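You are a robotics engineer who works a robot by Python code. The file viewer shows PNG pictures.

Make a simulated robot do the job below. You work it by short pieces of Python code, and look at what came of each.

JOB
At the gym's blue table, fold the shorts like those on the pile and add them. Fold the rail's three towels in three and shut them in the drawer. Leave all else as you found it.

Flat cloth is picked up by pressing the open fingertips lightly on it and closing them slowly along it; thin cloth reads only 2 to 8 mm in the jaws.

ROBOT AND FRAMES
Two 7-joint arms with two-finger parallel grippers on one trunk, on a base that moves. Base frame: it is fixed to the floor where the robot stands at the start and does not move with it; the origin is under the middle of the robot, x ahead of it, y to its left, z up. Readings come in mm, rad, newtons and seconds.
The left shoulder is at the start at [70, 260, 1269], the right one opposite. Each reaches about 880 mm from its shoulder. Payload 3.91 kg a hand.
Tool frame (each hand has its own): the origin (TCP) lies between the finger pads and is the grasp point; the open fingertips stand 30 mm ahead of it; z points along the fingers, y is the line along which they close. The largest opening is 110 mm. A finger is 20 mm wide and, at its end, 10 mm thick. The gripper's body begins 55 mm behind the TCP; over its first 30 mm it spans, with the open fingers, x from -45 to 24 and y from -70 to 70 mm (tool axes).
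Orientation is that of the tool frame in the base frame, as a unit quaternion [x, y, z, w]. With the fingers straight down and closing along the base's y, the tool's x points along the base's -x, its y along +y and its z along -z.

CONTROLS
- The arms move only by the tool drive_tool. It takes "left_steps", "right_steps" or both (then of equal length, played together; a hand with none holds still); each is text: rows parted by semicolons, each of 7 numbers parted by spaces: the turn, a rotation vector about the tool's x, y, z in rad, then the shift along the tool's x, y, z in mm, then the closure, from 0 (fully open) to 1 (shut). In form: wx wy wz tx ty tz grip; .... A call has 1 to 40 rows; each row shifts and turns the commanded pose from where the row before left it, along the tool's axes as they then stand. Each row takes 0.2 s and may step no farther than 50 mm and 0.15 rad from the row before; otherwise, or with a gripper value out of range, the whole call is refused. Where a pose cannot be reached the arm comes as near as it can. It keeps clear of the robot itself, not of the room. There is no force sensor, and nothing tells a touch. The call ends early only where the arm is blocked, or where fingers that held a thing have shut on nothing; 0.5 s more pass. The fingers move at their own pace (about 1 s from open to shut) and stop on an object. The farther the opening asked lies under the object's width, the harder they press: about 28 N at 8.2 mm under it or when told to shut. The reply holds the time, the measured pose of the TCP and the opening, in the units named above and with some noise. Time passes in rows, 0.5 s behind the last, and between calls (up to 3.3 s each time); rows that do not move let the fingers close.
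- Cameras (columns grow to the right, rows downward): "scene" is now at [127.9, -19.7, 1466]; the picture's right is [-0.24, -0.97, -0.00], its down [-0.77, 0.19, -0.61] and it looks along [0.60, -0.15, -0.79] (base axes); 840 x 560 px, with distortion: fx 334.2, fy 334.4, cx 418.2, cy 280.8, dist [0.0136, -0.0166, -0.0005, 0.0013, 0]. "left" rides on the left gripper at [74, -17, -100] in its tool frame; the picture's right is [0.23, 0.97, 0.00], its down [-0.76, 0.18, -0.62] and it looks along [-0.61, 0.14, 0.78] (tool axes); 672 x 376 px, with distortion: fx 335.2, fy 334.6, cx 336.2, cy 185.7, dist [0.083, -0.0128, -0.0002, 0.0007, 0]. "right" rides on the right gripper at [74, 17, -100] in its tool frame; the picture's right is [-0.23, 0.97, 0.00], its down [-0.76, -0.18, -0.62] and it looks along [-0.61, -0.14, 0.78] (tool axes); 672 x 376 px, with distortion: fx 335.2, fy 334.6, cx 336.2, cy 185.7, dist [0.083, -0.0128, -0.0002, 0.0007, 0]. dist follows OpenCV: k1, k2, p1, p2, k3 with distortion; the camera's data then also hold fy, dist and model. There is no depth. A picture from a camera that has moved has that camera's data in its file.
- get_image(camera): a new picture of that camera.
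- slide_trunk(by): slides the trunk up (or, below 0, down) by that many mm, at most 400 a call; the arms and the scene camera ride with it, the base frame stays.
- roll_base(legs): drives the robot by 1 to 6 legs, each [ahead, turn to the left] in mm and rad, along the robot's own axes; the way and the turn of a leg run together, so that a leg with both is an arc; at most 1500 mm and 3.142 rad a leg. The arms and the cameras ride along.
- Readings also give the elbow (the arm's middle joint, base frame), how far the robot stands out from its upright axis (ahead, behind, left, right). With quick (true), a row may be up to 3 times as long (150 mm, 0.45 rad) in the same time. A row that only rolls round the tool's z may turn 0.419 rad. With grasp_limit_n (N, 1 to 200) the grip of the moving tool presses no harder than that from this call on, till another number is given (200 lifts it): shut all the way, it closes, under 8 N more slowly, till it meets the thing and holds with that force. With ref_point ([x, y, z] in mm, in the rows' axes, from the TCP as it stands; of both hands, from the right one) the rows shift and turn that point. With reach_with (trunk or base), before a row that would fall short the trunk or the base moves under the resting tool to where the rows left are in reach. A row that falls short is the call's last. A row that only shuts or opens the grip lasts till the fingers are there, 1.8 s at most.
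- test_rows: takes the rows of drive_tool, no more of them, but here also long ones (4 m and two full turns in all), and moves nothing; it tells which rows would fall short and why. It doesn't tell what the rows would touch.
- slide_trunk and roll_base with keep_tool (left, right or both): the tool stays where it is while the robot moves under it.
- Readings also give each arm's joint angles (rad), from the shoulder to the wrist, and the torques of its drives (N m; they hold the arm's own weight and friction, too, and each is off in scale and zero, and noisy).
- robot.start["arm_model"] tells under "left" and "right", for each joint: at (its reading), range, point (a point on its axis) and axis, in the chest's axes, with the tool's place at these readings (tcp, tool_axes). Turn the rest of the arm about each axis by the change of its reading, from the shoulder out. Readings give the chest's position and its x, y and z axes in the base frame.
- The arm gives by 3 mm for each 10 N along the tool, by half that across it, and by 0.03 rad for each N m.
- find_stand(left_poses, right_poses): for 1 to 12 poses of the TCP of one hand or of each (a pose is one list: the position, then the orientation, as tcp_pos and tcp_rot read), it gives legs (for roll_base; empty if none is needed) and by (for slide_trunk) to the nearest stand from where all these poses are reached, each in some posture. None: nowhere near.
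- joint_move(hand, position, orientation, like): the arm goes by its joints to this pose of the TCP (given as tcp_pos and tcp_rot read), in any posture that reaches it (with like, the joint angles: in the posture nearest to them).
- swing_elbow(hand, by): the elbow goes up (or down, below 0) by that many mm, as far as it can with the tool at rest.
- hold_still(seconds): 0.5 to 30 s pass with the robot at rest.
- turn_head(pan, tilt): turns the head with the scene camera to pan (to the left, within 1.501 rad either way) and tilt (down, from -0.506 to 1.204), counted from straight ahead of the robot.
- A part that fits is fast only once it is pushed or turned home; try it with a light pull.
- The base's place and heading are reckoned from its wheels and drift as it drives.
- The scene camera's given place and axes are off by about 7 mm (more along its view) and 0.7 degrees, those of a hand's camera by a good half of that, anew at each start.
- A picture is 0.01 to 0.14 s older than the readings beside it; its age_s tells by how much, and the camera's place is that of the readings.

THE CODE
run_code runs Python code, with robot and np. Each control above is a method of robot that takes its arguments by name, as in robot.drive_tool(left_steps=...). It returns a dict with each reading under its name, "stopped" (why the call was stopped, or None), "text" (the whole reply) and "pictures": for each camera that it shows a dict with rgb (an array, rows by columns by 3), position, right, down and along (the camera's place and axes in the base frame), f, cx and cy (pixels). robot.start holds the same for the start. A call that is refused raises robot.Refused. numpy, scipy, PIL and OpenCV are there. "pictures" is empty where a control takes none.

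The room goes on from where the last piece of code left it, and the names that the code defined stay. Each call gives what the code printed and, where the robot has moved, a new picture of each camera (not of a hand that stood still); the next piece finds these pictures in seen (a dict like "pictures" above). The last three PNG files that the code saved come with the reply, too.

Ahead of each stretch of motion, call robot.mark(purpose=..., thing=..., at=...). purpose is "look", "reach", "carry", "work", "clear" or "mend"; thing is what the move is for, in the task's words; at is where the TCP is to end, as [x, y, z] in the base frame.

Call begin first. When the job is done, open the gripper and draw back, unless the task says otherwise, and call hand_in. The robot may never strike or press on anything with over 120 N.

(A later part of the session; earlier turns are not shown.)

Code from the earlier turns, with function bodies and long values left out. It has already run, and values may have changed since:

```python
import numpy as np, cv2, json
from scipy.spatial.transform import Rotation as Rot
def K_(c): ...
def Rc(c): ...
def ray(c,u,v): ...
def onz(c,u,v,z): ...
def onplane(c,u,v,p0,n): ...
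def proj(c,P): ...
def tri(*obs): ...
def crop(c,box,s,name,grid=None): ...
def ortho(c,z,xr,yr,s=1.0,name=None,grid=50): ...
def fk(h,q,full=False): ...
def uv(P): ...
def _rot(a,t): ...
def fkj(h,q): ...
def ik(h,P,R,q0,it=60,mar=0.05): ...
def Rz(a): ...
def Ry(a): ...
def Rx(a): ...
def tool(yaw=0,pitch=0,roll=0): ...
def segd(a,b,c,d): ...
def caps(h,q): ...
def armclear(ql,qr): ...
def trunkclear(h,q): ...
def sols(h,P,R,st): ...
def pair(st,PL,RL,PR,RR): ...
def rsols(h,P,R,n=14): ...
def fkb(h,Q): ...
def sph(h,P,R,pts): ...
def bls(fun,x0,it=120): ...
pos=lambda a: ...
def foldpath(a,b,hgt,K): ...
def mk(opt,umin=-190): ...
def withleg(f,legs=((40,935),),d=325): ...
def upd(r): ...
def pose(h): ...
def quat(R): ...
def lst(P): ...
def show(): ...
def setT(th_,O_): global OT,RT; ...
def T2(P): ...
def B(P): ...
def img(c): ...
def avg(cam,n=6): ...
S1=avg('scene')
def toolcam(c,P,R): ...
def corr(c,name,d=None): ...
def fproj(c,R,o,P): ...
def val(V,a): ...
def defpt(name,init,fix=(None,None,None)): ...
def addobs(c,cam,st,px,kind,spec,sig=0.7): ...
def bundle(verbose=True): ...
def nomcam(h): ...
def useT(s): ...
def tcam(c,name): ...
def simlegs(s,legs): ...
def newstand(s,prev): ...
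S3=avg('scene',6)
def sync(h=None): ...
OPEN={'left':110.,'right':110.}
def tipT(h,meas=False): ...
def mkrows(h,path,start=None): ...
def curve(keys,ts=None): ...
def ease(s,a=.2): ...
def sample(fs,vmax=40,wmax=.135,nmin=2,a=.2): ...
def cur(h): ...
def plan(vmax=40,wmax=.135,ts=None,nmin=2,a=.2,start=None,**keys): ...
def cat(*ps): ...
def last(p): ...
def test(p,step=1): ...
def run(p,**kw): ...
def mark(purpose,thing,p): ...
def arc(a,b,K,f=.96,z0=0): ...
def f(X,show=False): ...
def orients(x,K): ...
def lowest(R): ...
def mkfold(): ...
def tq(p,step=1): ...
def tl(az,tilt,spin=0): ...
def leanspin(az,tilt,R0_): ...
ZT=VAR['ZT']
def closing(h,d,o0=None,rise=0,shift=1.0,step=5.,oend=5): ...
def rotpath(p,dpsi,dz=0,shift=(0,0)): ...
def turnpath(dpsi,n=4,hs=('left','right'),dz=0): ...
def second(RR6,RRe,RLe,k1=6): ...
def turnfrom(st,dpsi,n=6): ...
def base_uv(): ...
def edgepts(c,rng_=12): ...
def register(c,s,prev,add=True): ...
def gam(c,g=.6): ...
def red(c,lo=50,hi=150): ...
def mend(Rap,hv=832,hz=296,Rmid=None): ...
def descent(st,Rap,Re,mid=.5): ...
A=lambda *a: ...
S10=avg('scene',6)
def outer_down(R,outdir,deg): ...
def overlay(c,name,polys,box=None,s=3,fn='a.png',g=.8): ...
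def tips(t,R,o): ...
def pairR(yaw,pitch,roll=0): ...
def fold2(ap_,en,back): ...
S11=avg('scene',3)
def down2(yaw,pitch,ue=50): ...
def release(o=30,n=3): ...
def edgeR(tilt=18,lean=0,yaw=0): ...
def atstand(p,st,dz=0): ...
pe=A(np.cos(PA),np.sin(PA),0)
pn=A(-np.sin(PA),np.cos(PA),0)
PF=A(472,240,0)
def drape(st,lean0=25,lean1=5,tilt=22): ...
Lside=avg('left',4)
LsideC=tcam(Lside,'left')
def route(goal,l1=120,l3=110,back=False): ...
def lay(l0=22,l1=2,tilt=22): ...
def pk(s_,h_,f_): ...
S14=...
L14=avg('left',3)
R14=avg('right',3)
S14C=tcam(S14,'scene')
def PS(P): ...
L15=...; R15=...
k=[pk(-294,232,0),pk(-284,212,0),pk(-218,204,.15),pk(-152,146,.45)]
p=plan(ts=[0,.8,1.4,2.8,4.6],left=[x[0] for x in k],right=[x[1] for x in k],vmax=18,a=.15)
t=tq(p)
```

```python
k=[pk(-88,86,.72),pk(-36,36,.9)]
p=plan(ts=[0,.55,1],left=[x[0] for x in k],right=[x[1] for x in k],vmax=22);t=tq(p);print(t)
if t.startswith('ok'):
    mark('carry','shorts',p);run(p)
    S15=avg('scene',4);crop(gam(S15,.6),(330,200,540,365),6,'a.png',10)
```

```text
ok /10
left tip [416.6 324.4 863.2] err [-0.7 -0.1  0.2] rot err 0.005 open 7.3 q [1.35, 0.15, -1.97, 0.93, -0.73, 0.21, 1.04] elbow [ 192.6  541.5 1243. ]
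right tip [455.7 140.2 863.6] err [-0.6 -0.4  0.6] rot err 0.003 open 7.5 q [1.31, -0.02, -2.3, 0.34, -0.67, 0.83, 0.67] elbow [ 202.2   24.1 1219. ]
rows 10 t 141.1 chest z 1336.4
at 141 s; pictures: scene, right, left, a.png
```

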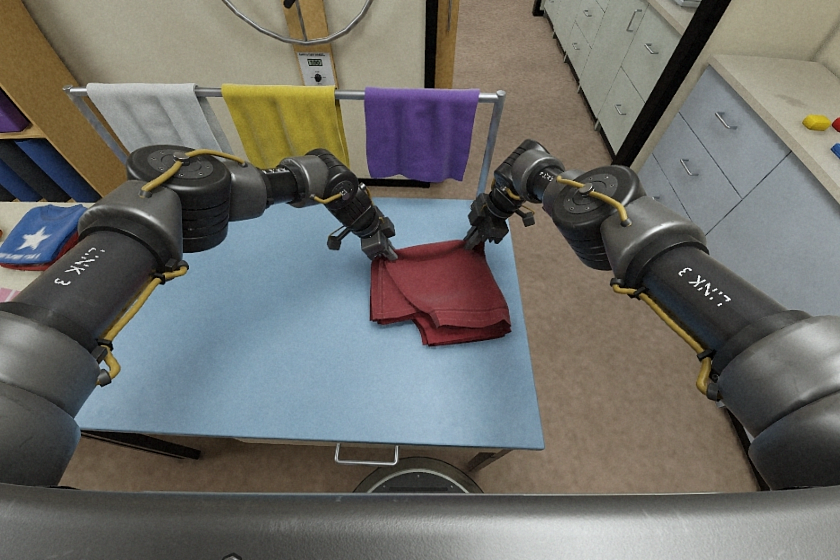

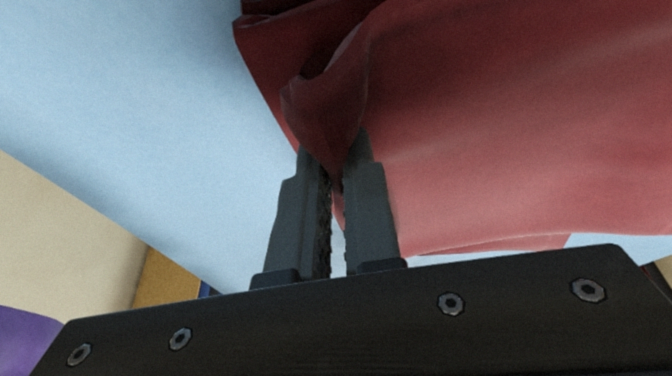

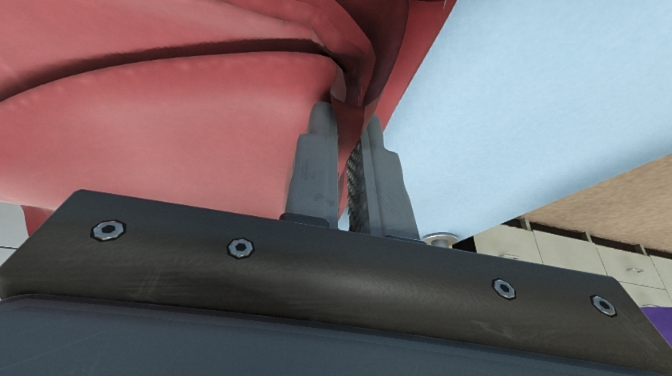

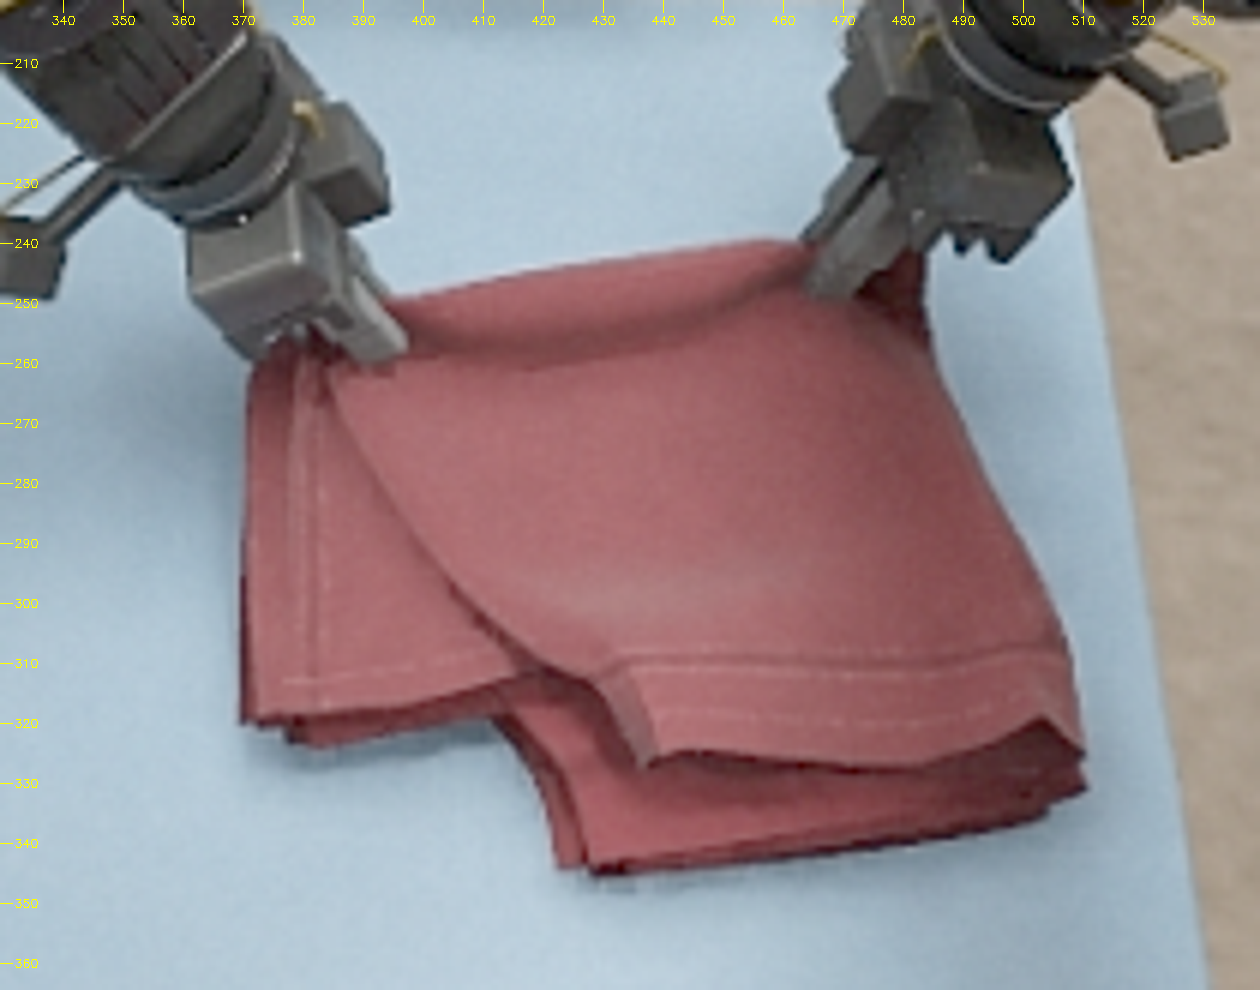

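```python
k1=pk(-44,28,.9);p1=plan(left=[k1[0]],right=[k1[1]],vmax=8,nmin=2)
e=last(p1);p2={h:[(e[h][0]+A(0,0,z),e[h][1],o) for z,o in((1,20),(3,36),(6,50))] for h in e};e=last(p2)
k2=pk(-50,125,.7)
p3=plan(start=e,left=[(k2[0][0]+pn*25,k2[0][1],50)],right=[(k2[1][0]-pn*25,k2[1][1],50)],vmax=28)
p=cat(p1,p2,p3);t=tq(p);print(t)
if t.startswith('ok'):
    mark('clear','shorts',p);run(p)
    S16=avg('scene',5);crop(gam(S16,.6),(330,200,540,365),6,'a.png',10)
```

```text
ok /10
left tip [397.3 346.  952.6] err [-1.   0.   0.6] rot err 0.006 open 50.3 q [1.51, 0.34, -1.9, 1.35, -0.81, 0.03, 1.18] elbow [ 189.2  611.  1306. ]
right tip [446.9 113.5 952.3] err [-1.   0.3  0.3] rot err 0.004 open 50.5 q [1.5, 0.3, -1.92, 0.94, -0.9, 0.41, 0.58] elbow [ 214.9  -89.  1300. ]
rows 10 t 144.1 chest z 1337.5
at 144 s; pictures: scene, right, left, a.png
```

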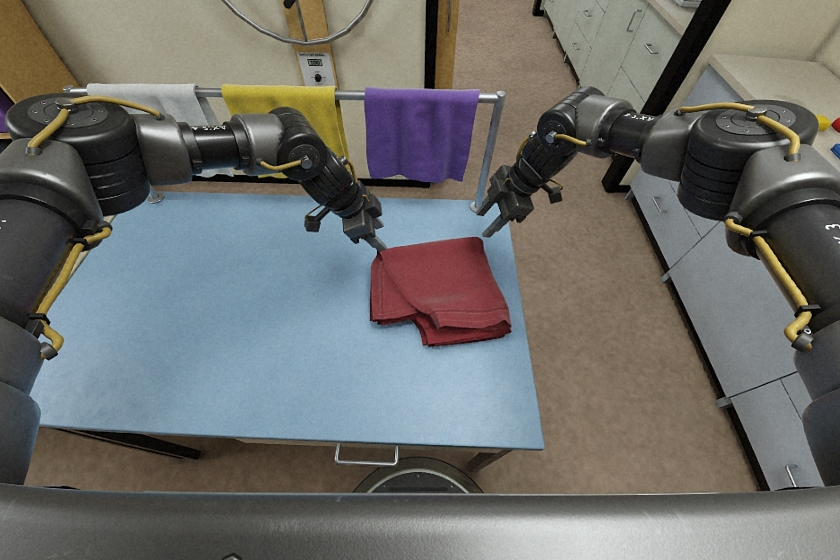

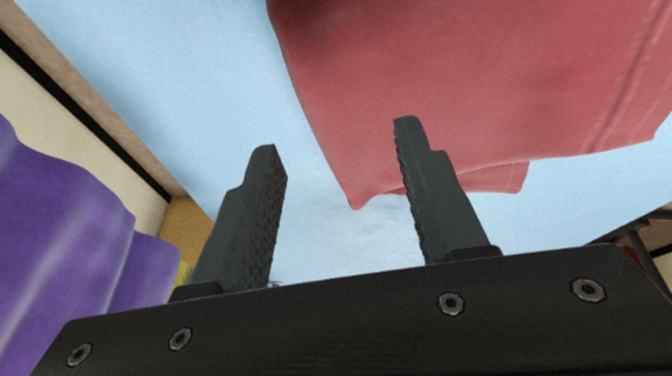

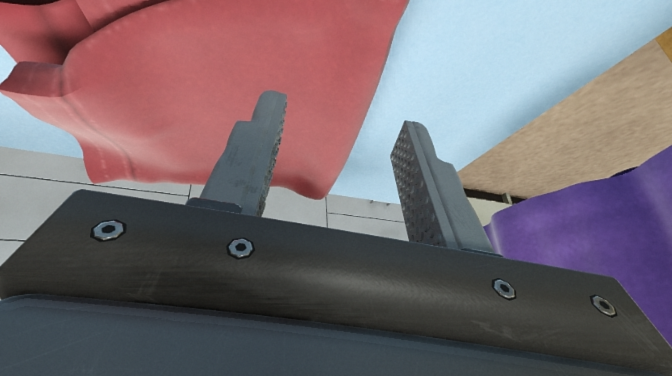

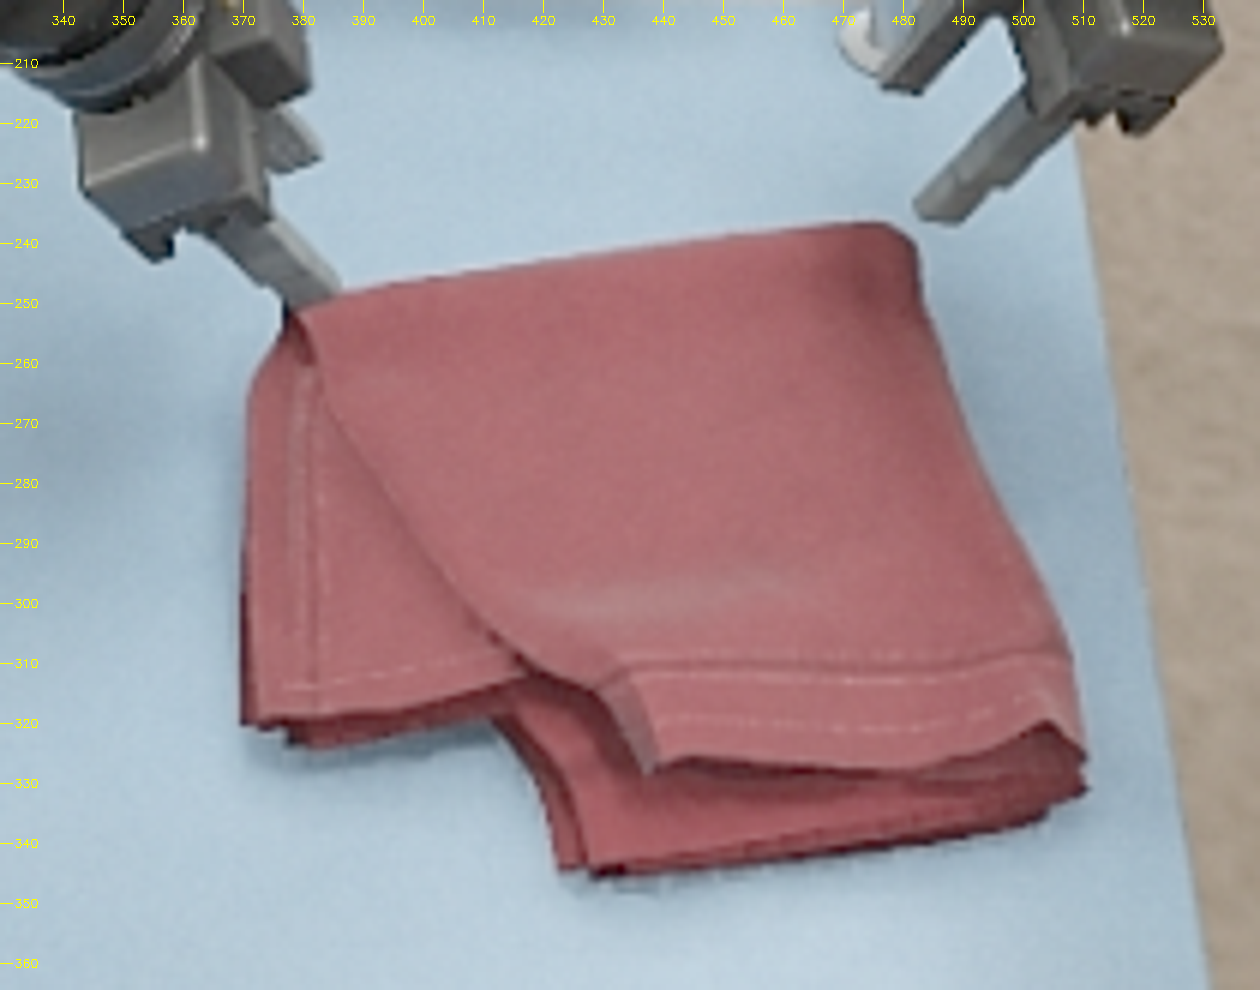

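```python
S16C=tcam(S16,'scene');R15C=tcam(R15,'right');L15C=tcam(L15,'left')
crop(gam(S16,.8),(200,75,520,220),5,'a.png',10)
crop(gam(R15,.8),(0,20,260,300),4.5,'b.png',10)
crop(gam(Lside,.8),(400,0,672,270),4.5,'c.png',10)
```

```text
at 144 s; pictures: a.png, b.png, c.png
```

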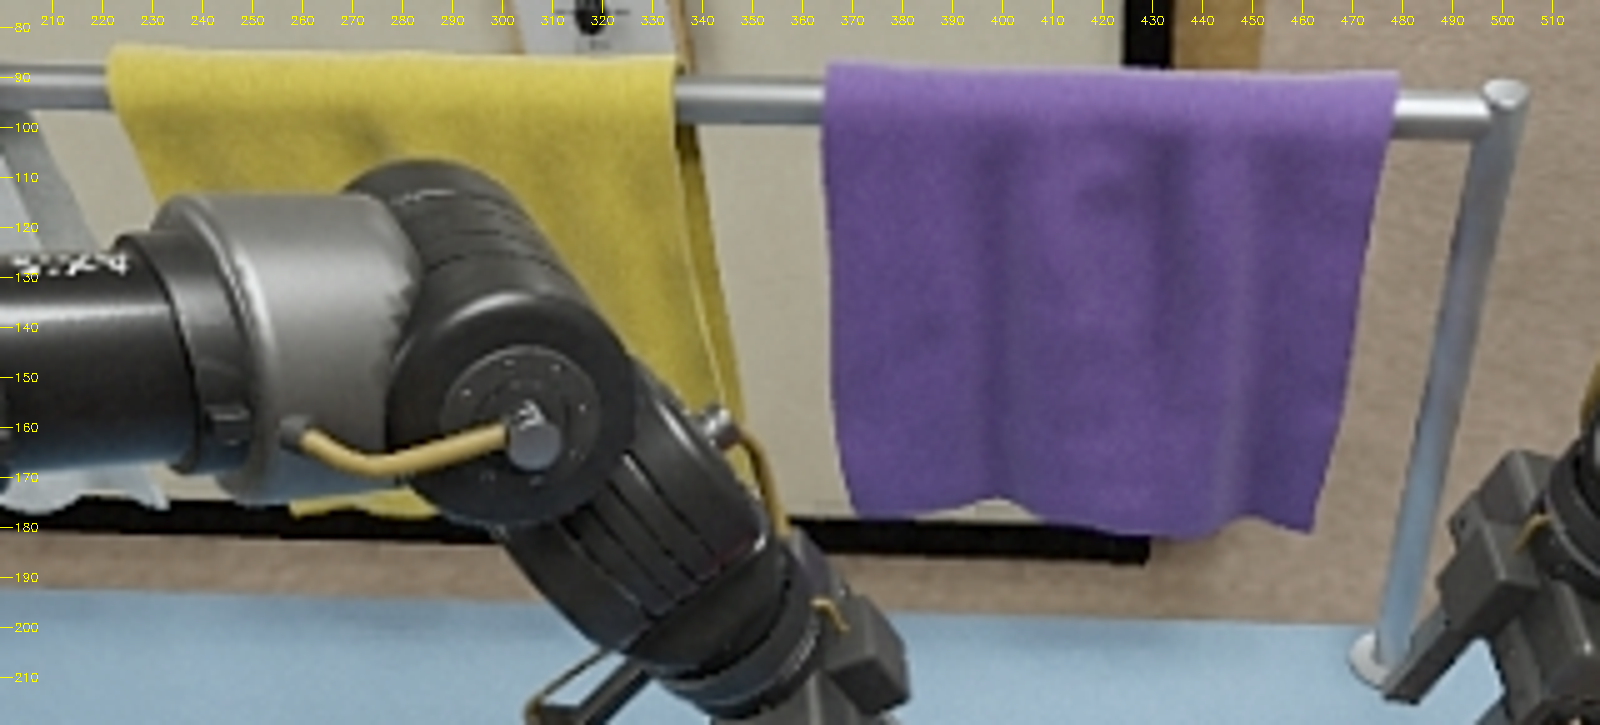

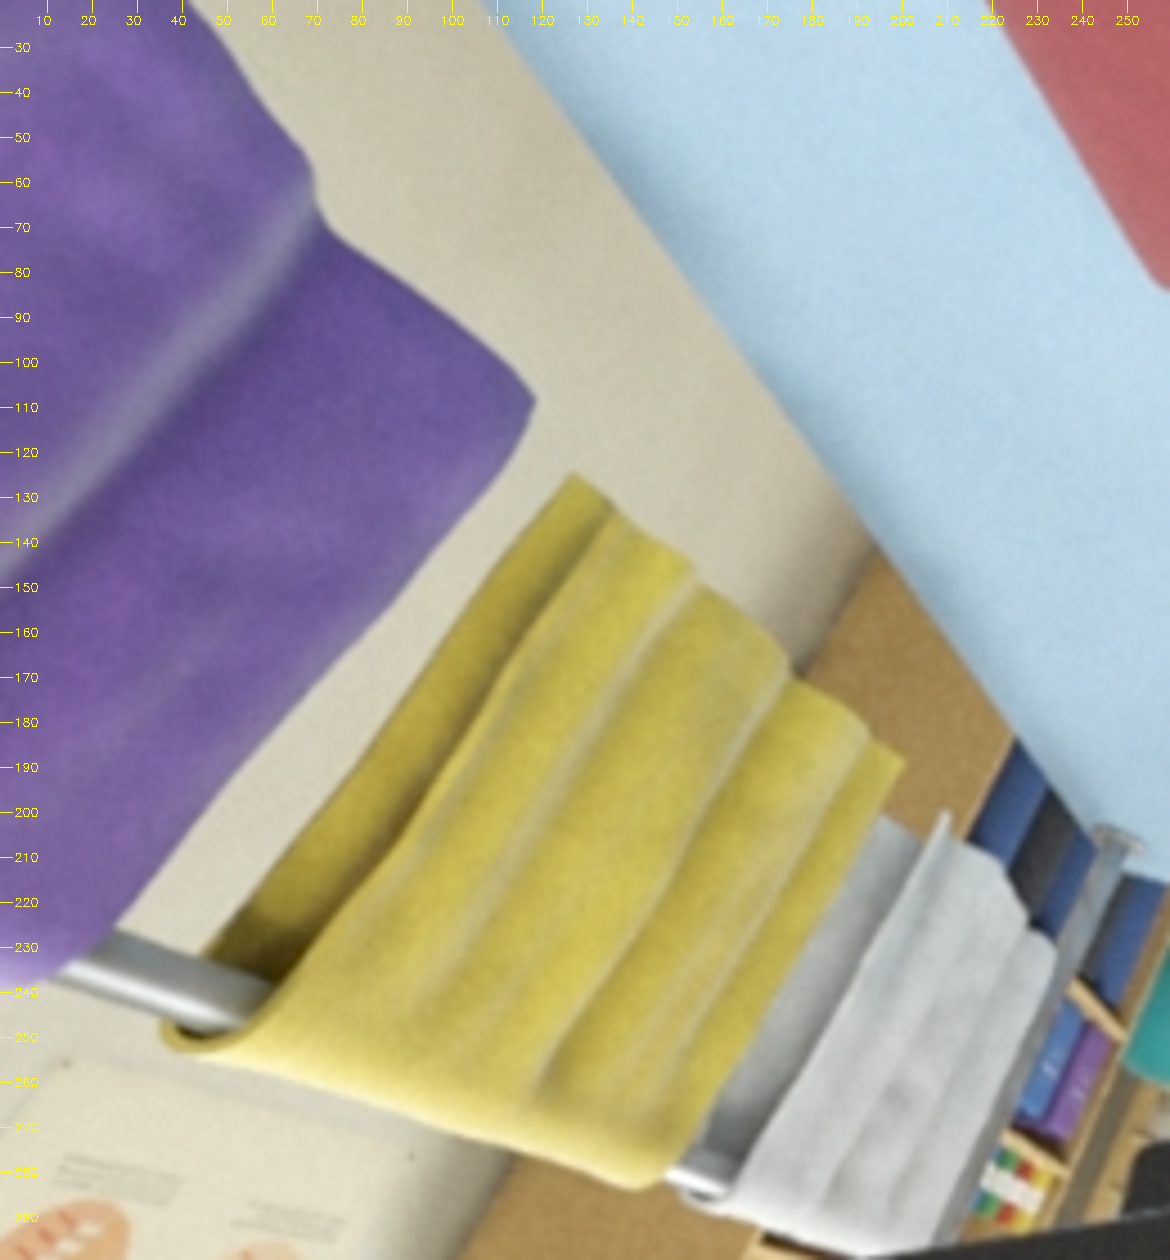

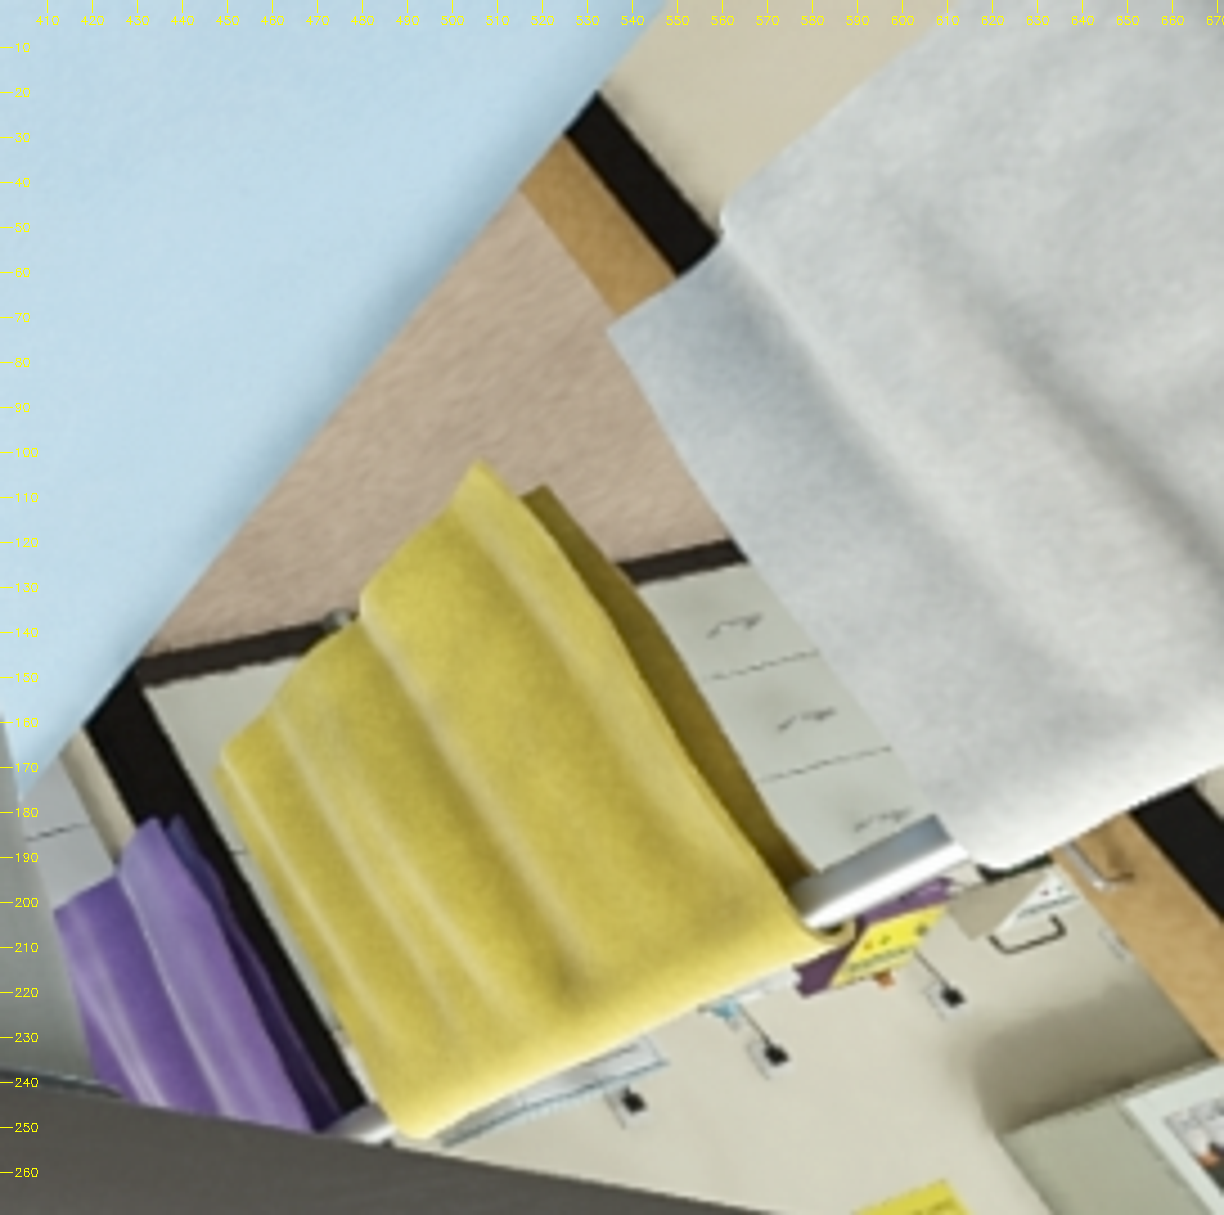

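```python
import re
def RB(P,R,o=0):
    """robot-frame pose (z absolute) -> table-frame key"""
    b=base_uv();Q=Rz(np.radians(b[2]));return (A(b[0],b[1],0)+Q@A(*P),Q@R,o)
def probe(z,yy=0,az=120):
    R=tool(az,62)
    pre=[RB((480,-250,z+120),tool(90,40)),RB((330,yy-60,z),R)]
    xs=list(range(260,-81,-20));rows=pre+[RB((x,yy,z),R) for x in xs]
    t=robot.test_rows(right_steps=mkrows('right',rows)[0])['text']
    m=re.search(r'row (\d+):',t);i=int(m.group(1))-3 if m else None
    return (xs[i] if m and i>=0 else i),t[t.find('('):][:110]
for z in (700,800,900,1000,1080):
    print(z,probe(z),probe(z,-90,140))
```

```text
700 (-40, "(row 18: the arm would meet the robot's body; short by 17.0 mm and 0.0 rad; no clear posture reaches the last ") (-40, "(row 18: the arm would meet the robot's body; short by 5.0 mm and 0.0 rad; no clear posture reaches the last p")
800 (-40, "(row 18: the arm would meet the robot's body; short by 17.0 mm and 0.0 rad; no clear posture reaches the last ") (-40, "(row 18: the arm would meet the robot's body; short by 5.0 mm and 0.0 rad; no clear posture reaches the last p")
900 (-40, "(row 18: the arm would meet the robot's body; short by 16.0 mm and 0.0 rad; no clear posture reaches the last ") (-60, "(row 19: the arm would meet the robot's body; short by 23.0 mm and 0.0 rad; no clear posture reaches the last ")
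1000 (80, '(row 12: joint 4 at its end (1 is at the shoulder); short by 11.0 mm and 0.0 rad; the last pose is in reach wi') (40, '(row 14: joint 3, 4 at its end (1 is at the shoulder); short by 20.0 mm and 0.017 rad; the last pose is in rea')
1080 (180, '(row 7: joint 4 at its end (1 is at the shoulder); short by 9.0 mm and 0.0 rad; the last pose is in reach with') (140, '(row 9: joint 4 at its end (1 is at the shoulder); short by 15.0 mm and 0.0 rad; the last pose is in reach wit')
at 144 s; pictures: scene
```

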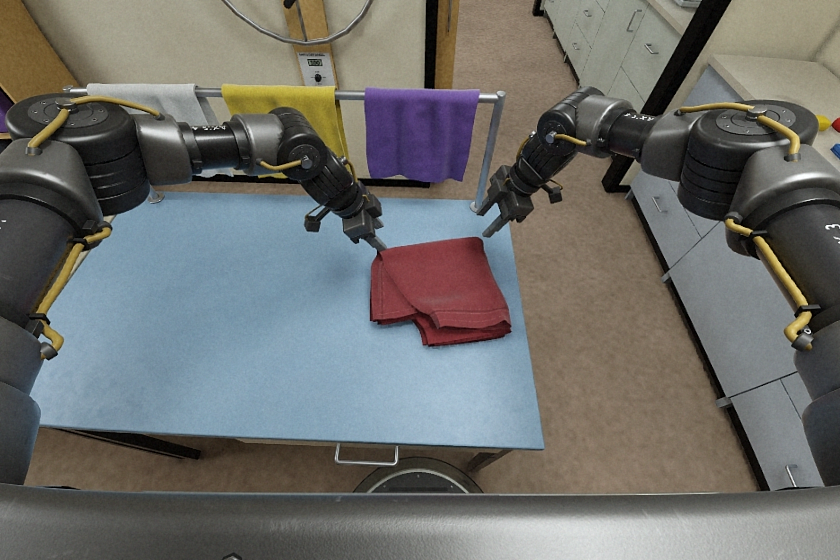

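```python
for x0 in (70,110):
    R=tool(110,100);R2=tool(105,130)
    pre=[RB((480,-250,900),tool(90,40)),RB((300,-60,850),tool(110,70)),RB((x0,0,850),R),RB((x0,20,930),R2)]
    zs=list(range(960,1300,20));rows=pre+[RB((x0,20,z),R2) for z in zs]
    t=robot.test_rows(right_steps=mkrows('right',rows)[0])['text'];m=re.search(r'row (\d+):',t);print(zs[int(m.group(1))-5] if m else None,t[:260])
useT('s2');S3C=tcam(S3,'scene');useT('s3');S10C=tcam(S10,'scene');useT('s0');S1C=tcam(S1,'scene');useT('s4');S11C=tcam(S11,'scene');useT('s5')
print('purple front L',tri((S16C,370,178),(R15C,118.5,108.5),(LsideC,434,181),(S1C,430,105.3)))
print('purple front R',tri((S16C,462,181.3),(L15C,535,95),(LsideC,411.5,201),(S1C,503.5,111.5)))
print('yellow front L',tri((S16C,257.5,177.5),(R15C,201,189),(LsideC,506,101),(S1C,343.7,101.3)))
print('yellow front R',tri((R15C,138,135),(LsideC,446.5,170),(S1C,414,102)))
print('rail',tri((S16C,500.5,93),(S1C,539.5,31.5)),tri((S1C,222.5,16.3),(S10C,333.5,101)))
crop(gam(S3,.8),(380,40,670,200),5.5,'a.png',10);crop(gam(L15,.8),(450,0,672,260),4.5,'b.png',10)
```

```text
1160 right hand would fall short: row 15, 16, 17, 18, 19, 20, 21 (row 15: the arm would meet the robot's body; short by 18.0 mm and 0.0 rad; the last pose is in reach with the trunk moved by -500.0 mm; with reach_with the robot looks for a place from which the rows
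1160 right hand would fall short: row 15, 16, 17, 18, 19, 20, 21 (row 15: the arm would meet the robot's body; short by 18.0 mm and 0.0 rad; the last pose is in reach with the trunk moved by -550.0 mm; with reach_with the robot looks for a place from which the rows
purple front L (array([649.7, 405.4, 912. ]), [2.4, 4.5, 0.7, 2.5])
purple front R (array([717.1, 136.2, 869.7]), [15.1, 19.2, 11.1, 7.2])
yellow front L (array([645.6, 721.6, 905. ]), [2.2, 4.4, 1.2, 3.2])
yellow front R (array([653.1, 466.9, 917.7]), [6.6, 3.9, 5.1])
rail (array([ 674.2,   88.4, 1134.2]), [0.4, 0.4]) (array([ 669.3, 1094.2, 1133.6]), [0.0, 0.0])
at 144 s; pictures: scene, a.png, b.png
```

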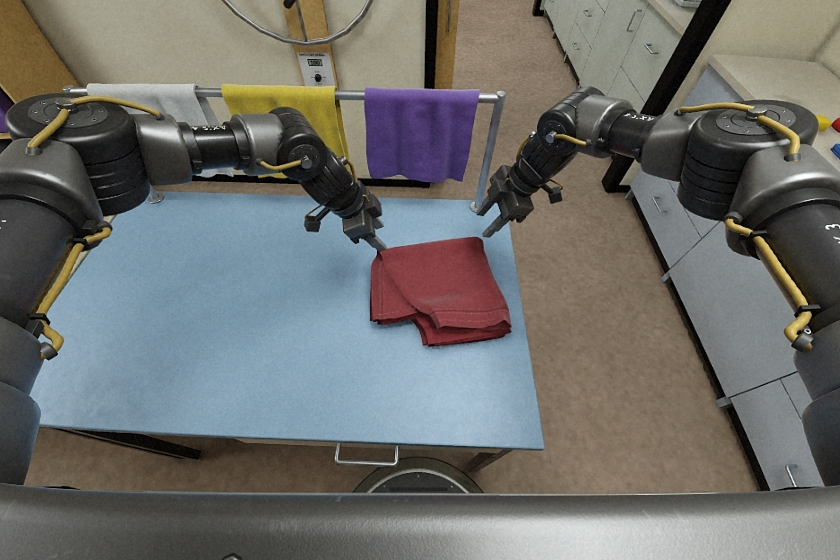

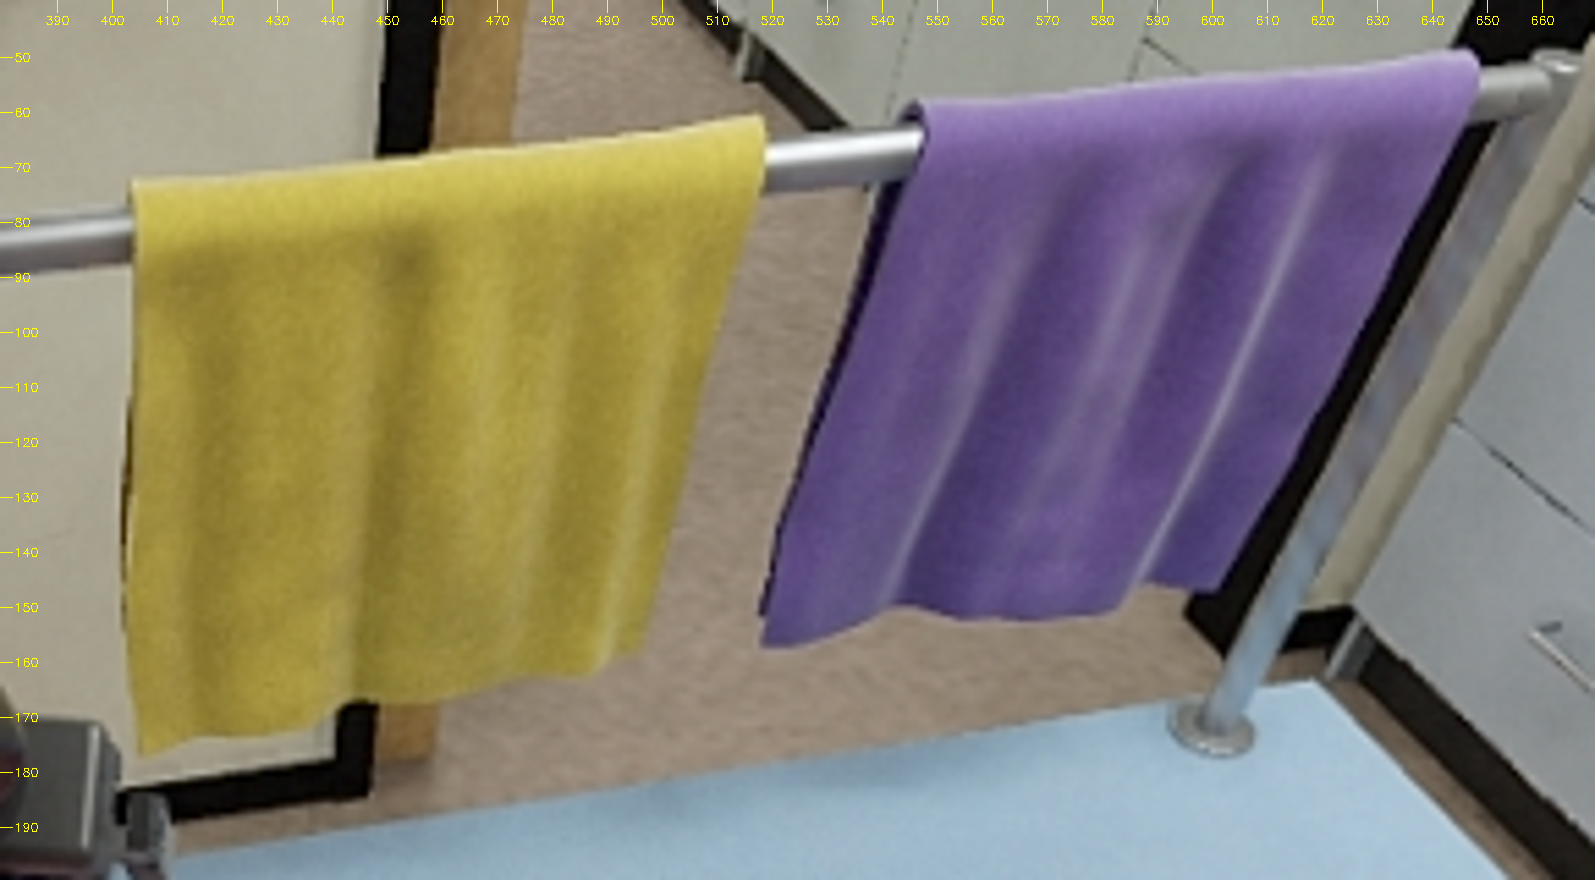

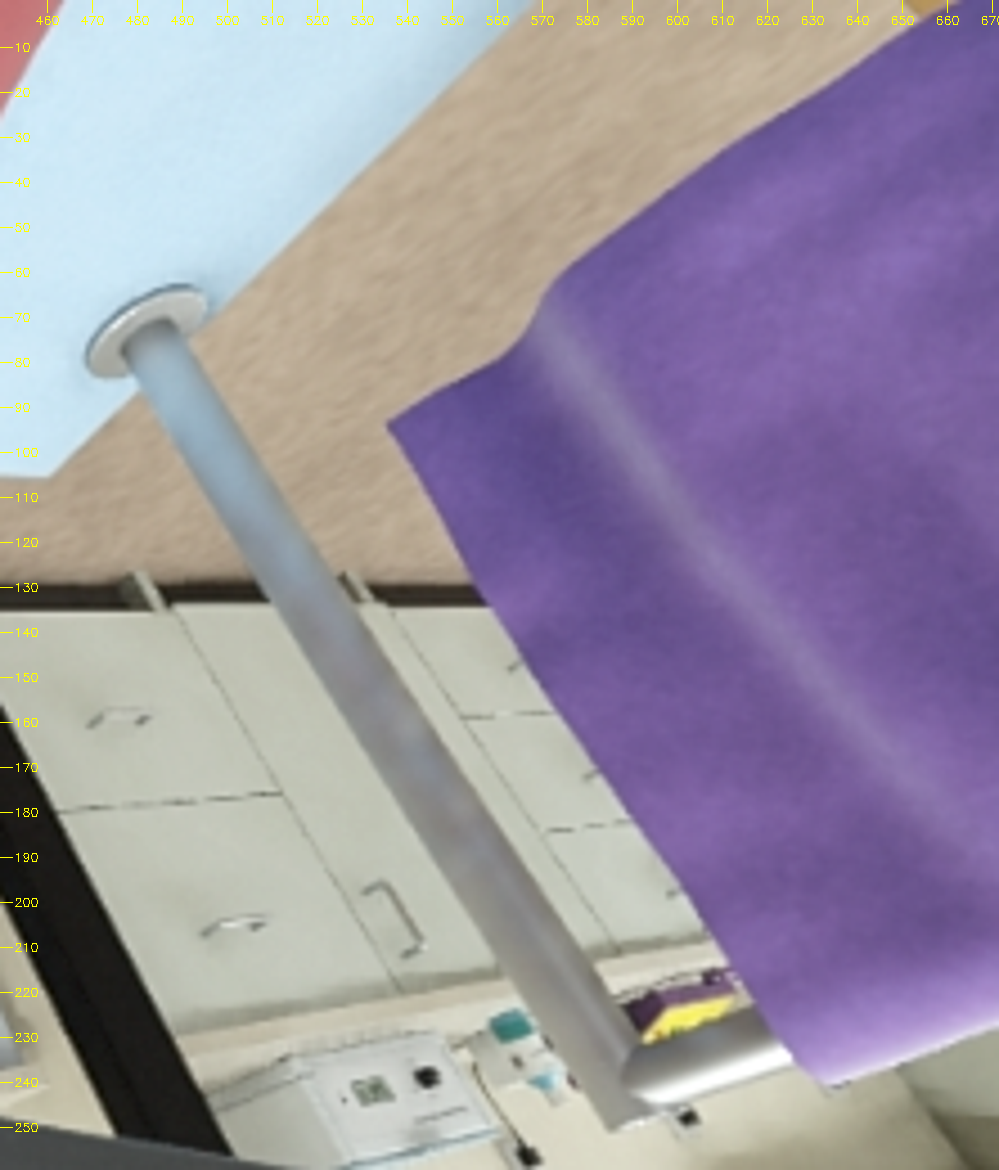

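```python
print('purple front L',tri((S16C,370,178),(R15C,118.5,108.5),(LsideC,434,181),(S3C,518,157)))
print('purple back L',tri((LsideC,439.5,180.5),(S3C,517.5,151.5)))
print('purple front R',tri((S16C,462,181.3),(L15C,535,94),(S3C,601,147),(S1C,503.5,111.5)))
print('yellow front L',tri((S16C,257.5,177.5),(R15C,201,189),(LsideC,506,101),(S3C,405,177)))
print('yellow back L',onz(LsideC,520.5,107,908))
print('yellow front R',tri((R15C,138,135),(S3C,496,158.5),(S1C,414,102)),'back',onz(R15C,127,124.5,910))
print('grey front R',tri((R15C,210,199),(LsideC,534,72.5),(S1C,323.5,99.5)),'back',tri((R15C,195,200),(S1C,328.5,92)))
print('purple top',onplane(S16C,365,88,(672,0,0),(1,0,0)),onplane(S16C,479,90,(672,0,0),(1,0,0)),'rail',onplane(S16C,350,95,(672,0,0),(1,0,0)),onplane(S16C,350,91,(672,0,0),(1,0,0)),onplane(S16C,350,99.3,(672,0,0),(1,0,0)))
print('post',onz(L15C,482,72.5,ZT+3))
```

```text
purple front L (array([649.6, 405.5, 912.9]), [3.0, 3.7, 1.1, 0.6])
purple back L (array([677.5, 393.4, 909.7]), [0.0, 0.0])
purple front R (array([649.2, 148.8, 907.1]), [0.9, 1.5, 1.5, 1.4])
yellow front L (array([645.3, 722.3, 905.9]), [2.6, 3.7, 1.2, 0.8])
yellow back L [705.  696.7 908. ]
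yellow front R (array([651. , 466.4, 919.2]), [5.5, 3.5, 5.3]) back [681.5 467.9 910. ]
grey front R (array([650. , 795. , 904.2]), [3.5, 1.3, 3.1]) back (array([682.6, 785.6, 919. ]), [4.0, 4.0])
purple top [ 672.   393.7 1139.1] [ 672.   138.2 1140.7] rail [ 672.   430.3 1122.8] [ 672.   428.8 1131.8] [ 672.   431.9 1113.1]
post [670.4  89.  798.2]
at 144 s; pictures: none, as the robot has not moved
```

```python
def sideR(alpha,pitch,roll):
    """hands from the sides; alpha: angle of the fingers from +u; pitch below level; roll 0: cameras up, 180: cameras down"""
    return tool(-alpha,90-pitch)@Rz(np.radians(180-roll)),tool(alpha,90-pitch)@Rz(np.radians(roll-180))
def sk(u,vc,z,half,alpha,pitch,roll,o=0):
    a,b=sideR(alpha,pitch,roll);return (A(u,vc+half,z),a,o),(A(u,vc-half,z),b,o)
def plan2(ks,ts=None,start=None,**kw): return plan(ts=ts,start=start,left=[k[0] for k in ks],right=[k[1] for k in ks],**kw)
def dist_ts(ks,start=None):
    s=[((start or {}).get('left') or cur('left'))]+[k[0] for k in ks];s2=[((start or {}).get('right') or cur('right'))]+[k[1] for k in ks]
    d=lambda a,b:max(np.linalg.norm(a[0]-b[0])/38,Rot.from_matrix(a[1].T@b[1]).magnitude()/.13,.3)
    return np.r_[0,np.cumsum([max(d(s[i],s[i+1]),d(s2[i],s2[i+1])) for i in range(len(ks))])]
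def go2(ks,start=None,**kw): return plan2(ks,dist_ts(ks,start),start,**kw)
print(sideR(46,22,90)[0].round(2).tolist(),sideR(46,22,90)[1].round(2).tolist())
def fromstand(st):
    b=base_uv();Q=Rz(np.radians(st[2]-b[2]));return {h:(A(st[0],st[1],0)+Q@(cur(h)[0]-A(b[0],b[1],0)),Q@cur(h)[1],OPEN[h]) for h in('left','right')}
def moved(e,s0,s1):
    Q=Rz(np.radians(s1[2]-s0[2]));return {h:(A(s1[0],s1[1],0)+Q@(e[h][0]-A(s0[0],s0[1],0)),Q@e[h][1],e[h][2]) for h in e}
SP=(-150,325,-3);SF=(-340,600,0);vc=277
ap=go2([sk(540,vc,985,165,58,40,95,40),sk(612,vc,947,146,46,22,0,34)],fromstand(SP))
ins=go2([sk(653,vc,924,104,46,22,0,34)],last(ap))
lf=go2([sk(560,vc,975,106,48,22,35),sk(460,vc,1140,107,52,22,95),sk(390,vc,1320,107,55,22,145),sk(330,vc,1400,107,58,22,180)],last(ins))
e=moved(last(lf),SP,SF)
dr=go2([sk(365,600,1275,107,60,25,180),sk(200,600,1125,107,65,30,180),sk(30,600,950,107,70,35,180),sk(180,600,825,107,65,40,230)],e)
print([len(x['left']) for x in(ap,ins,lf,dr)])
P1=atstand(cat(ap,ins,lf),SP);P2=atstand(dr,SF)
print(tq(atstand(cat(ap,ins),SP)));print(tq(P1));print(tq(cat(P1,P2)))
```

```text
[[0.72, 0.26, 0.64], [0.69, -0.27, -0.67], [-0.0, 0.93, -0.37]] [[0.72, -0.26, 0.64], [-0.69, -0.27, 0.67], [-0.0, -0.93, -0.37]]
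[28, 2, 30, 38]
ok /30
ok /30
ok /33
at 144 s; pictures: scene
```

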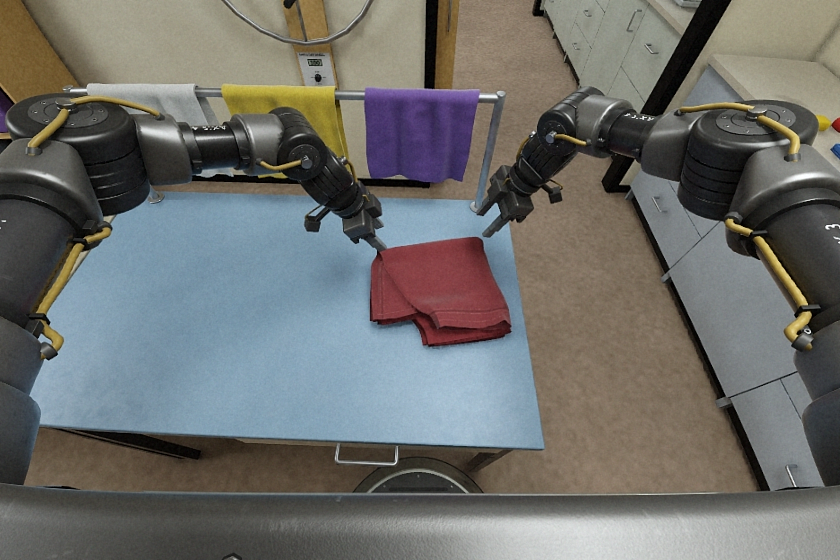

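```python
def route0(goal,back=False):
    s=base_uv();d=np.array(goal[:2])-s[:2];h=np.arctan2(d[1],d[0]);L=np.linalg.norm(d)
    if back: h=np.arctan2(-d[1],-d[0]);L=-L
    legs=[[0,round(float(h-np.radians(s[2])),4)],[round(float(L),1),0],[0,round(float(np.radians(goal[2])-h),4)]];print(legs);return legs
robot.mark(purpose='reach',thing='purple towel',at=lst(B((630,400,935))))
r=upd(robot.roll_base(legs=route0(SP)))
S17=avg('scene',4);register(S17,'s6','s5');sync();show()
```

```text
[[0, 0.7631], [120.6, 0], [0, -0.8481]]
STOPPED: stopped in leg 2: the robot was blocked (the scanner: something stands in the base's way); the commanded pose is now the measured one
reg s6 [-21.86, 584.2, -492.4] {'F': (32, -0.02), 'B': (31, 0.23), 'R': (15, -0.03), 'L': (16, -0.01)} base [-236.2  240.4   46.4]
t 148.8 base [456.1, -181.1, 0.433] chest [454.5, -181.4, 1337.5]
left tcp [986.7 168.6 979.6] uv [127.5 763.3 979.6] z [0.38, -0.1, -0.92] y [0.56, 0.82, 0.14] open 50.3 q [1.52, 0.33, -1.94, 1.36, -0.78, 0.05, 1.19]
right tcp [1134.8  -45.4  980.2] uv [344.6 619.8 980.2] z [-0.24, 0.31, -0.92] y [-0.56, -0.82, -0.14] open 50.5 q [1.5, 0.3, -1.92, 0.93, -0.9, 0.42, 0.58]
at 149 s; pictures: scene, right, left
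```

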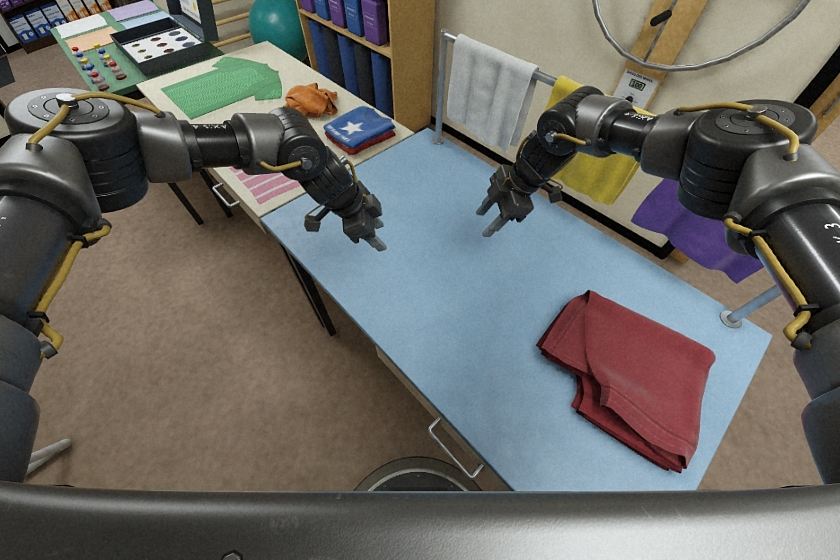

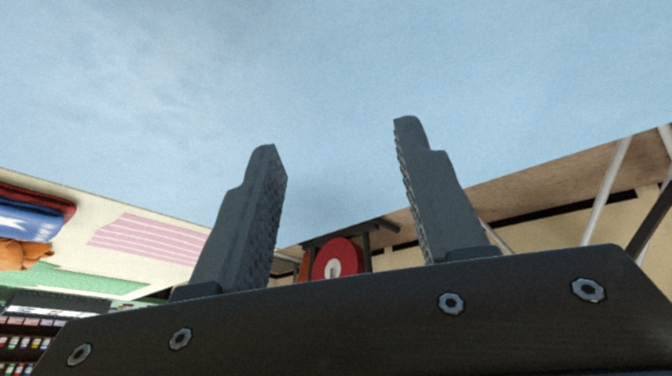

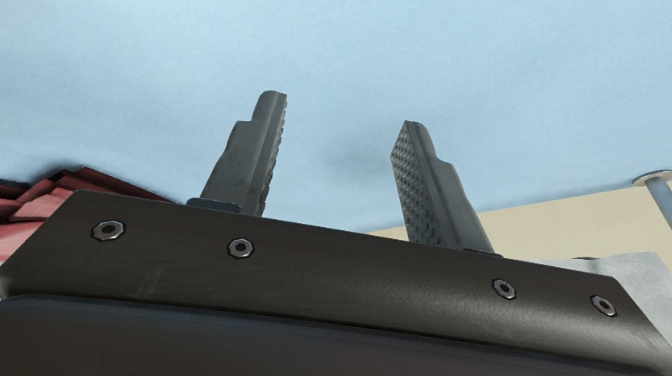

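```python
S17C=tcam(S17,'scene');crop(gam(S17,.6),(520,270,740,490),5,'a.png',10)
s=base_uv();legs=[[0,float(np.radians(61-s[2]))],[160,-0.55],[0,float(np.radians(-61)+0.55)]]
for L in np.linspace(0,1,6):
    q=simlegs(s,[legs[0],[160*L,-0.55*L]]);print(q,np.hypot(q[0]-32,q[1]-32))
r=upd(robot.roll_base(legs=legs))
S18=avg('scene',4);register(S18,'s7','s6');sync();show()
```

```text
[-236.2  240.4   61. ] 339.59416850559694
[-219.1  267.4   54.7] 344.24307906308445
[-199.2  292.5   48.4] 348.32454481802256
[-176.7  315.2   42.1] 351.8097552869355
[-151.9  335.3   35.8] 354.674707334952
[-124.9  352.6   29.5] 356.9000624800768
STOPPED: stopped in leg 1: the robot was blocked (the scanner: something stands in the base's way); the commanded pose is now the measured one
reg s7 [-21.85, 584.21, -492.32] {'F': (32, 0.0), 'B': (29, 0.25), 'R': (15, -0.0), 'L': (17, -0.0)} base [-236.   240.2   47.3]
t 151.0 base [453.8, -183.4, 0.447] chest [454.6, -181.5, 1337.5]
left tcp [981.3 176.6 979.6] uv [119.5 768.7 979.6] z [0.39, -0.1, -0.92] y [0.55, 0.83, 0.14] open 50.3 q [1.52, 0.33, -1.94, 1.36, -0.78, 0.05, 1.19]
right tcp [1132.7  -35.1  980.2] uv [338.9 628.5 980.2] z [-0.24, 0.31, -0.92] y [-0.55, -0.83, -0.14] open 50.5 q [1.5, 0.3, -1.92, 0.93, -0.9, 0.42, 0.58]
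at 151 s; pictures: scene, right, left, a.png
```

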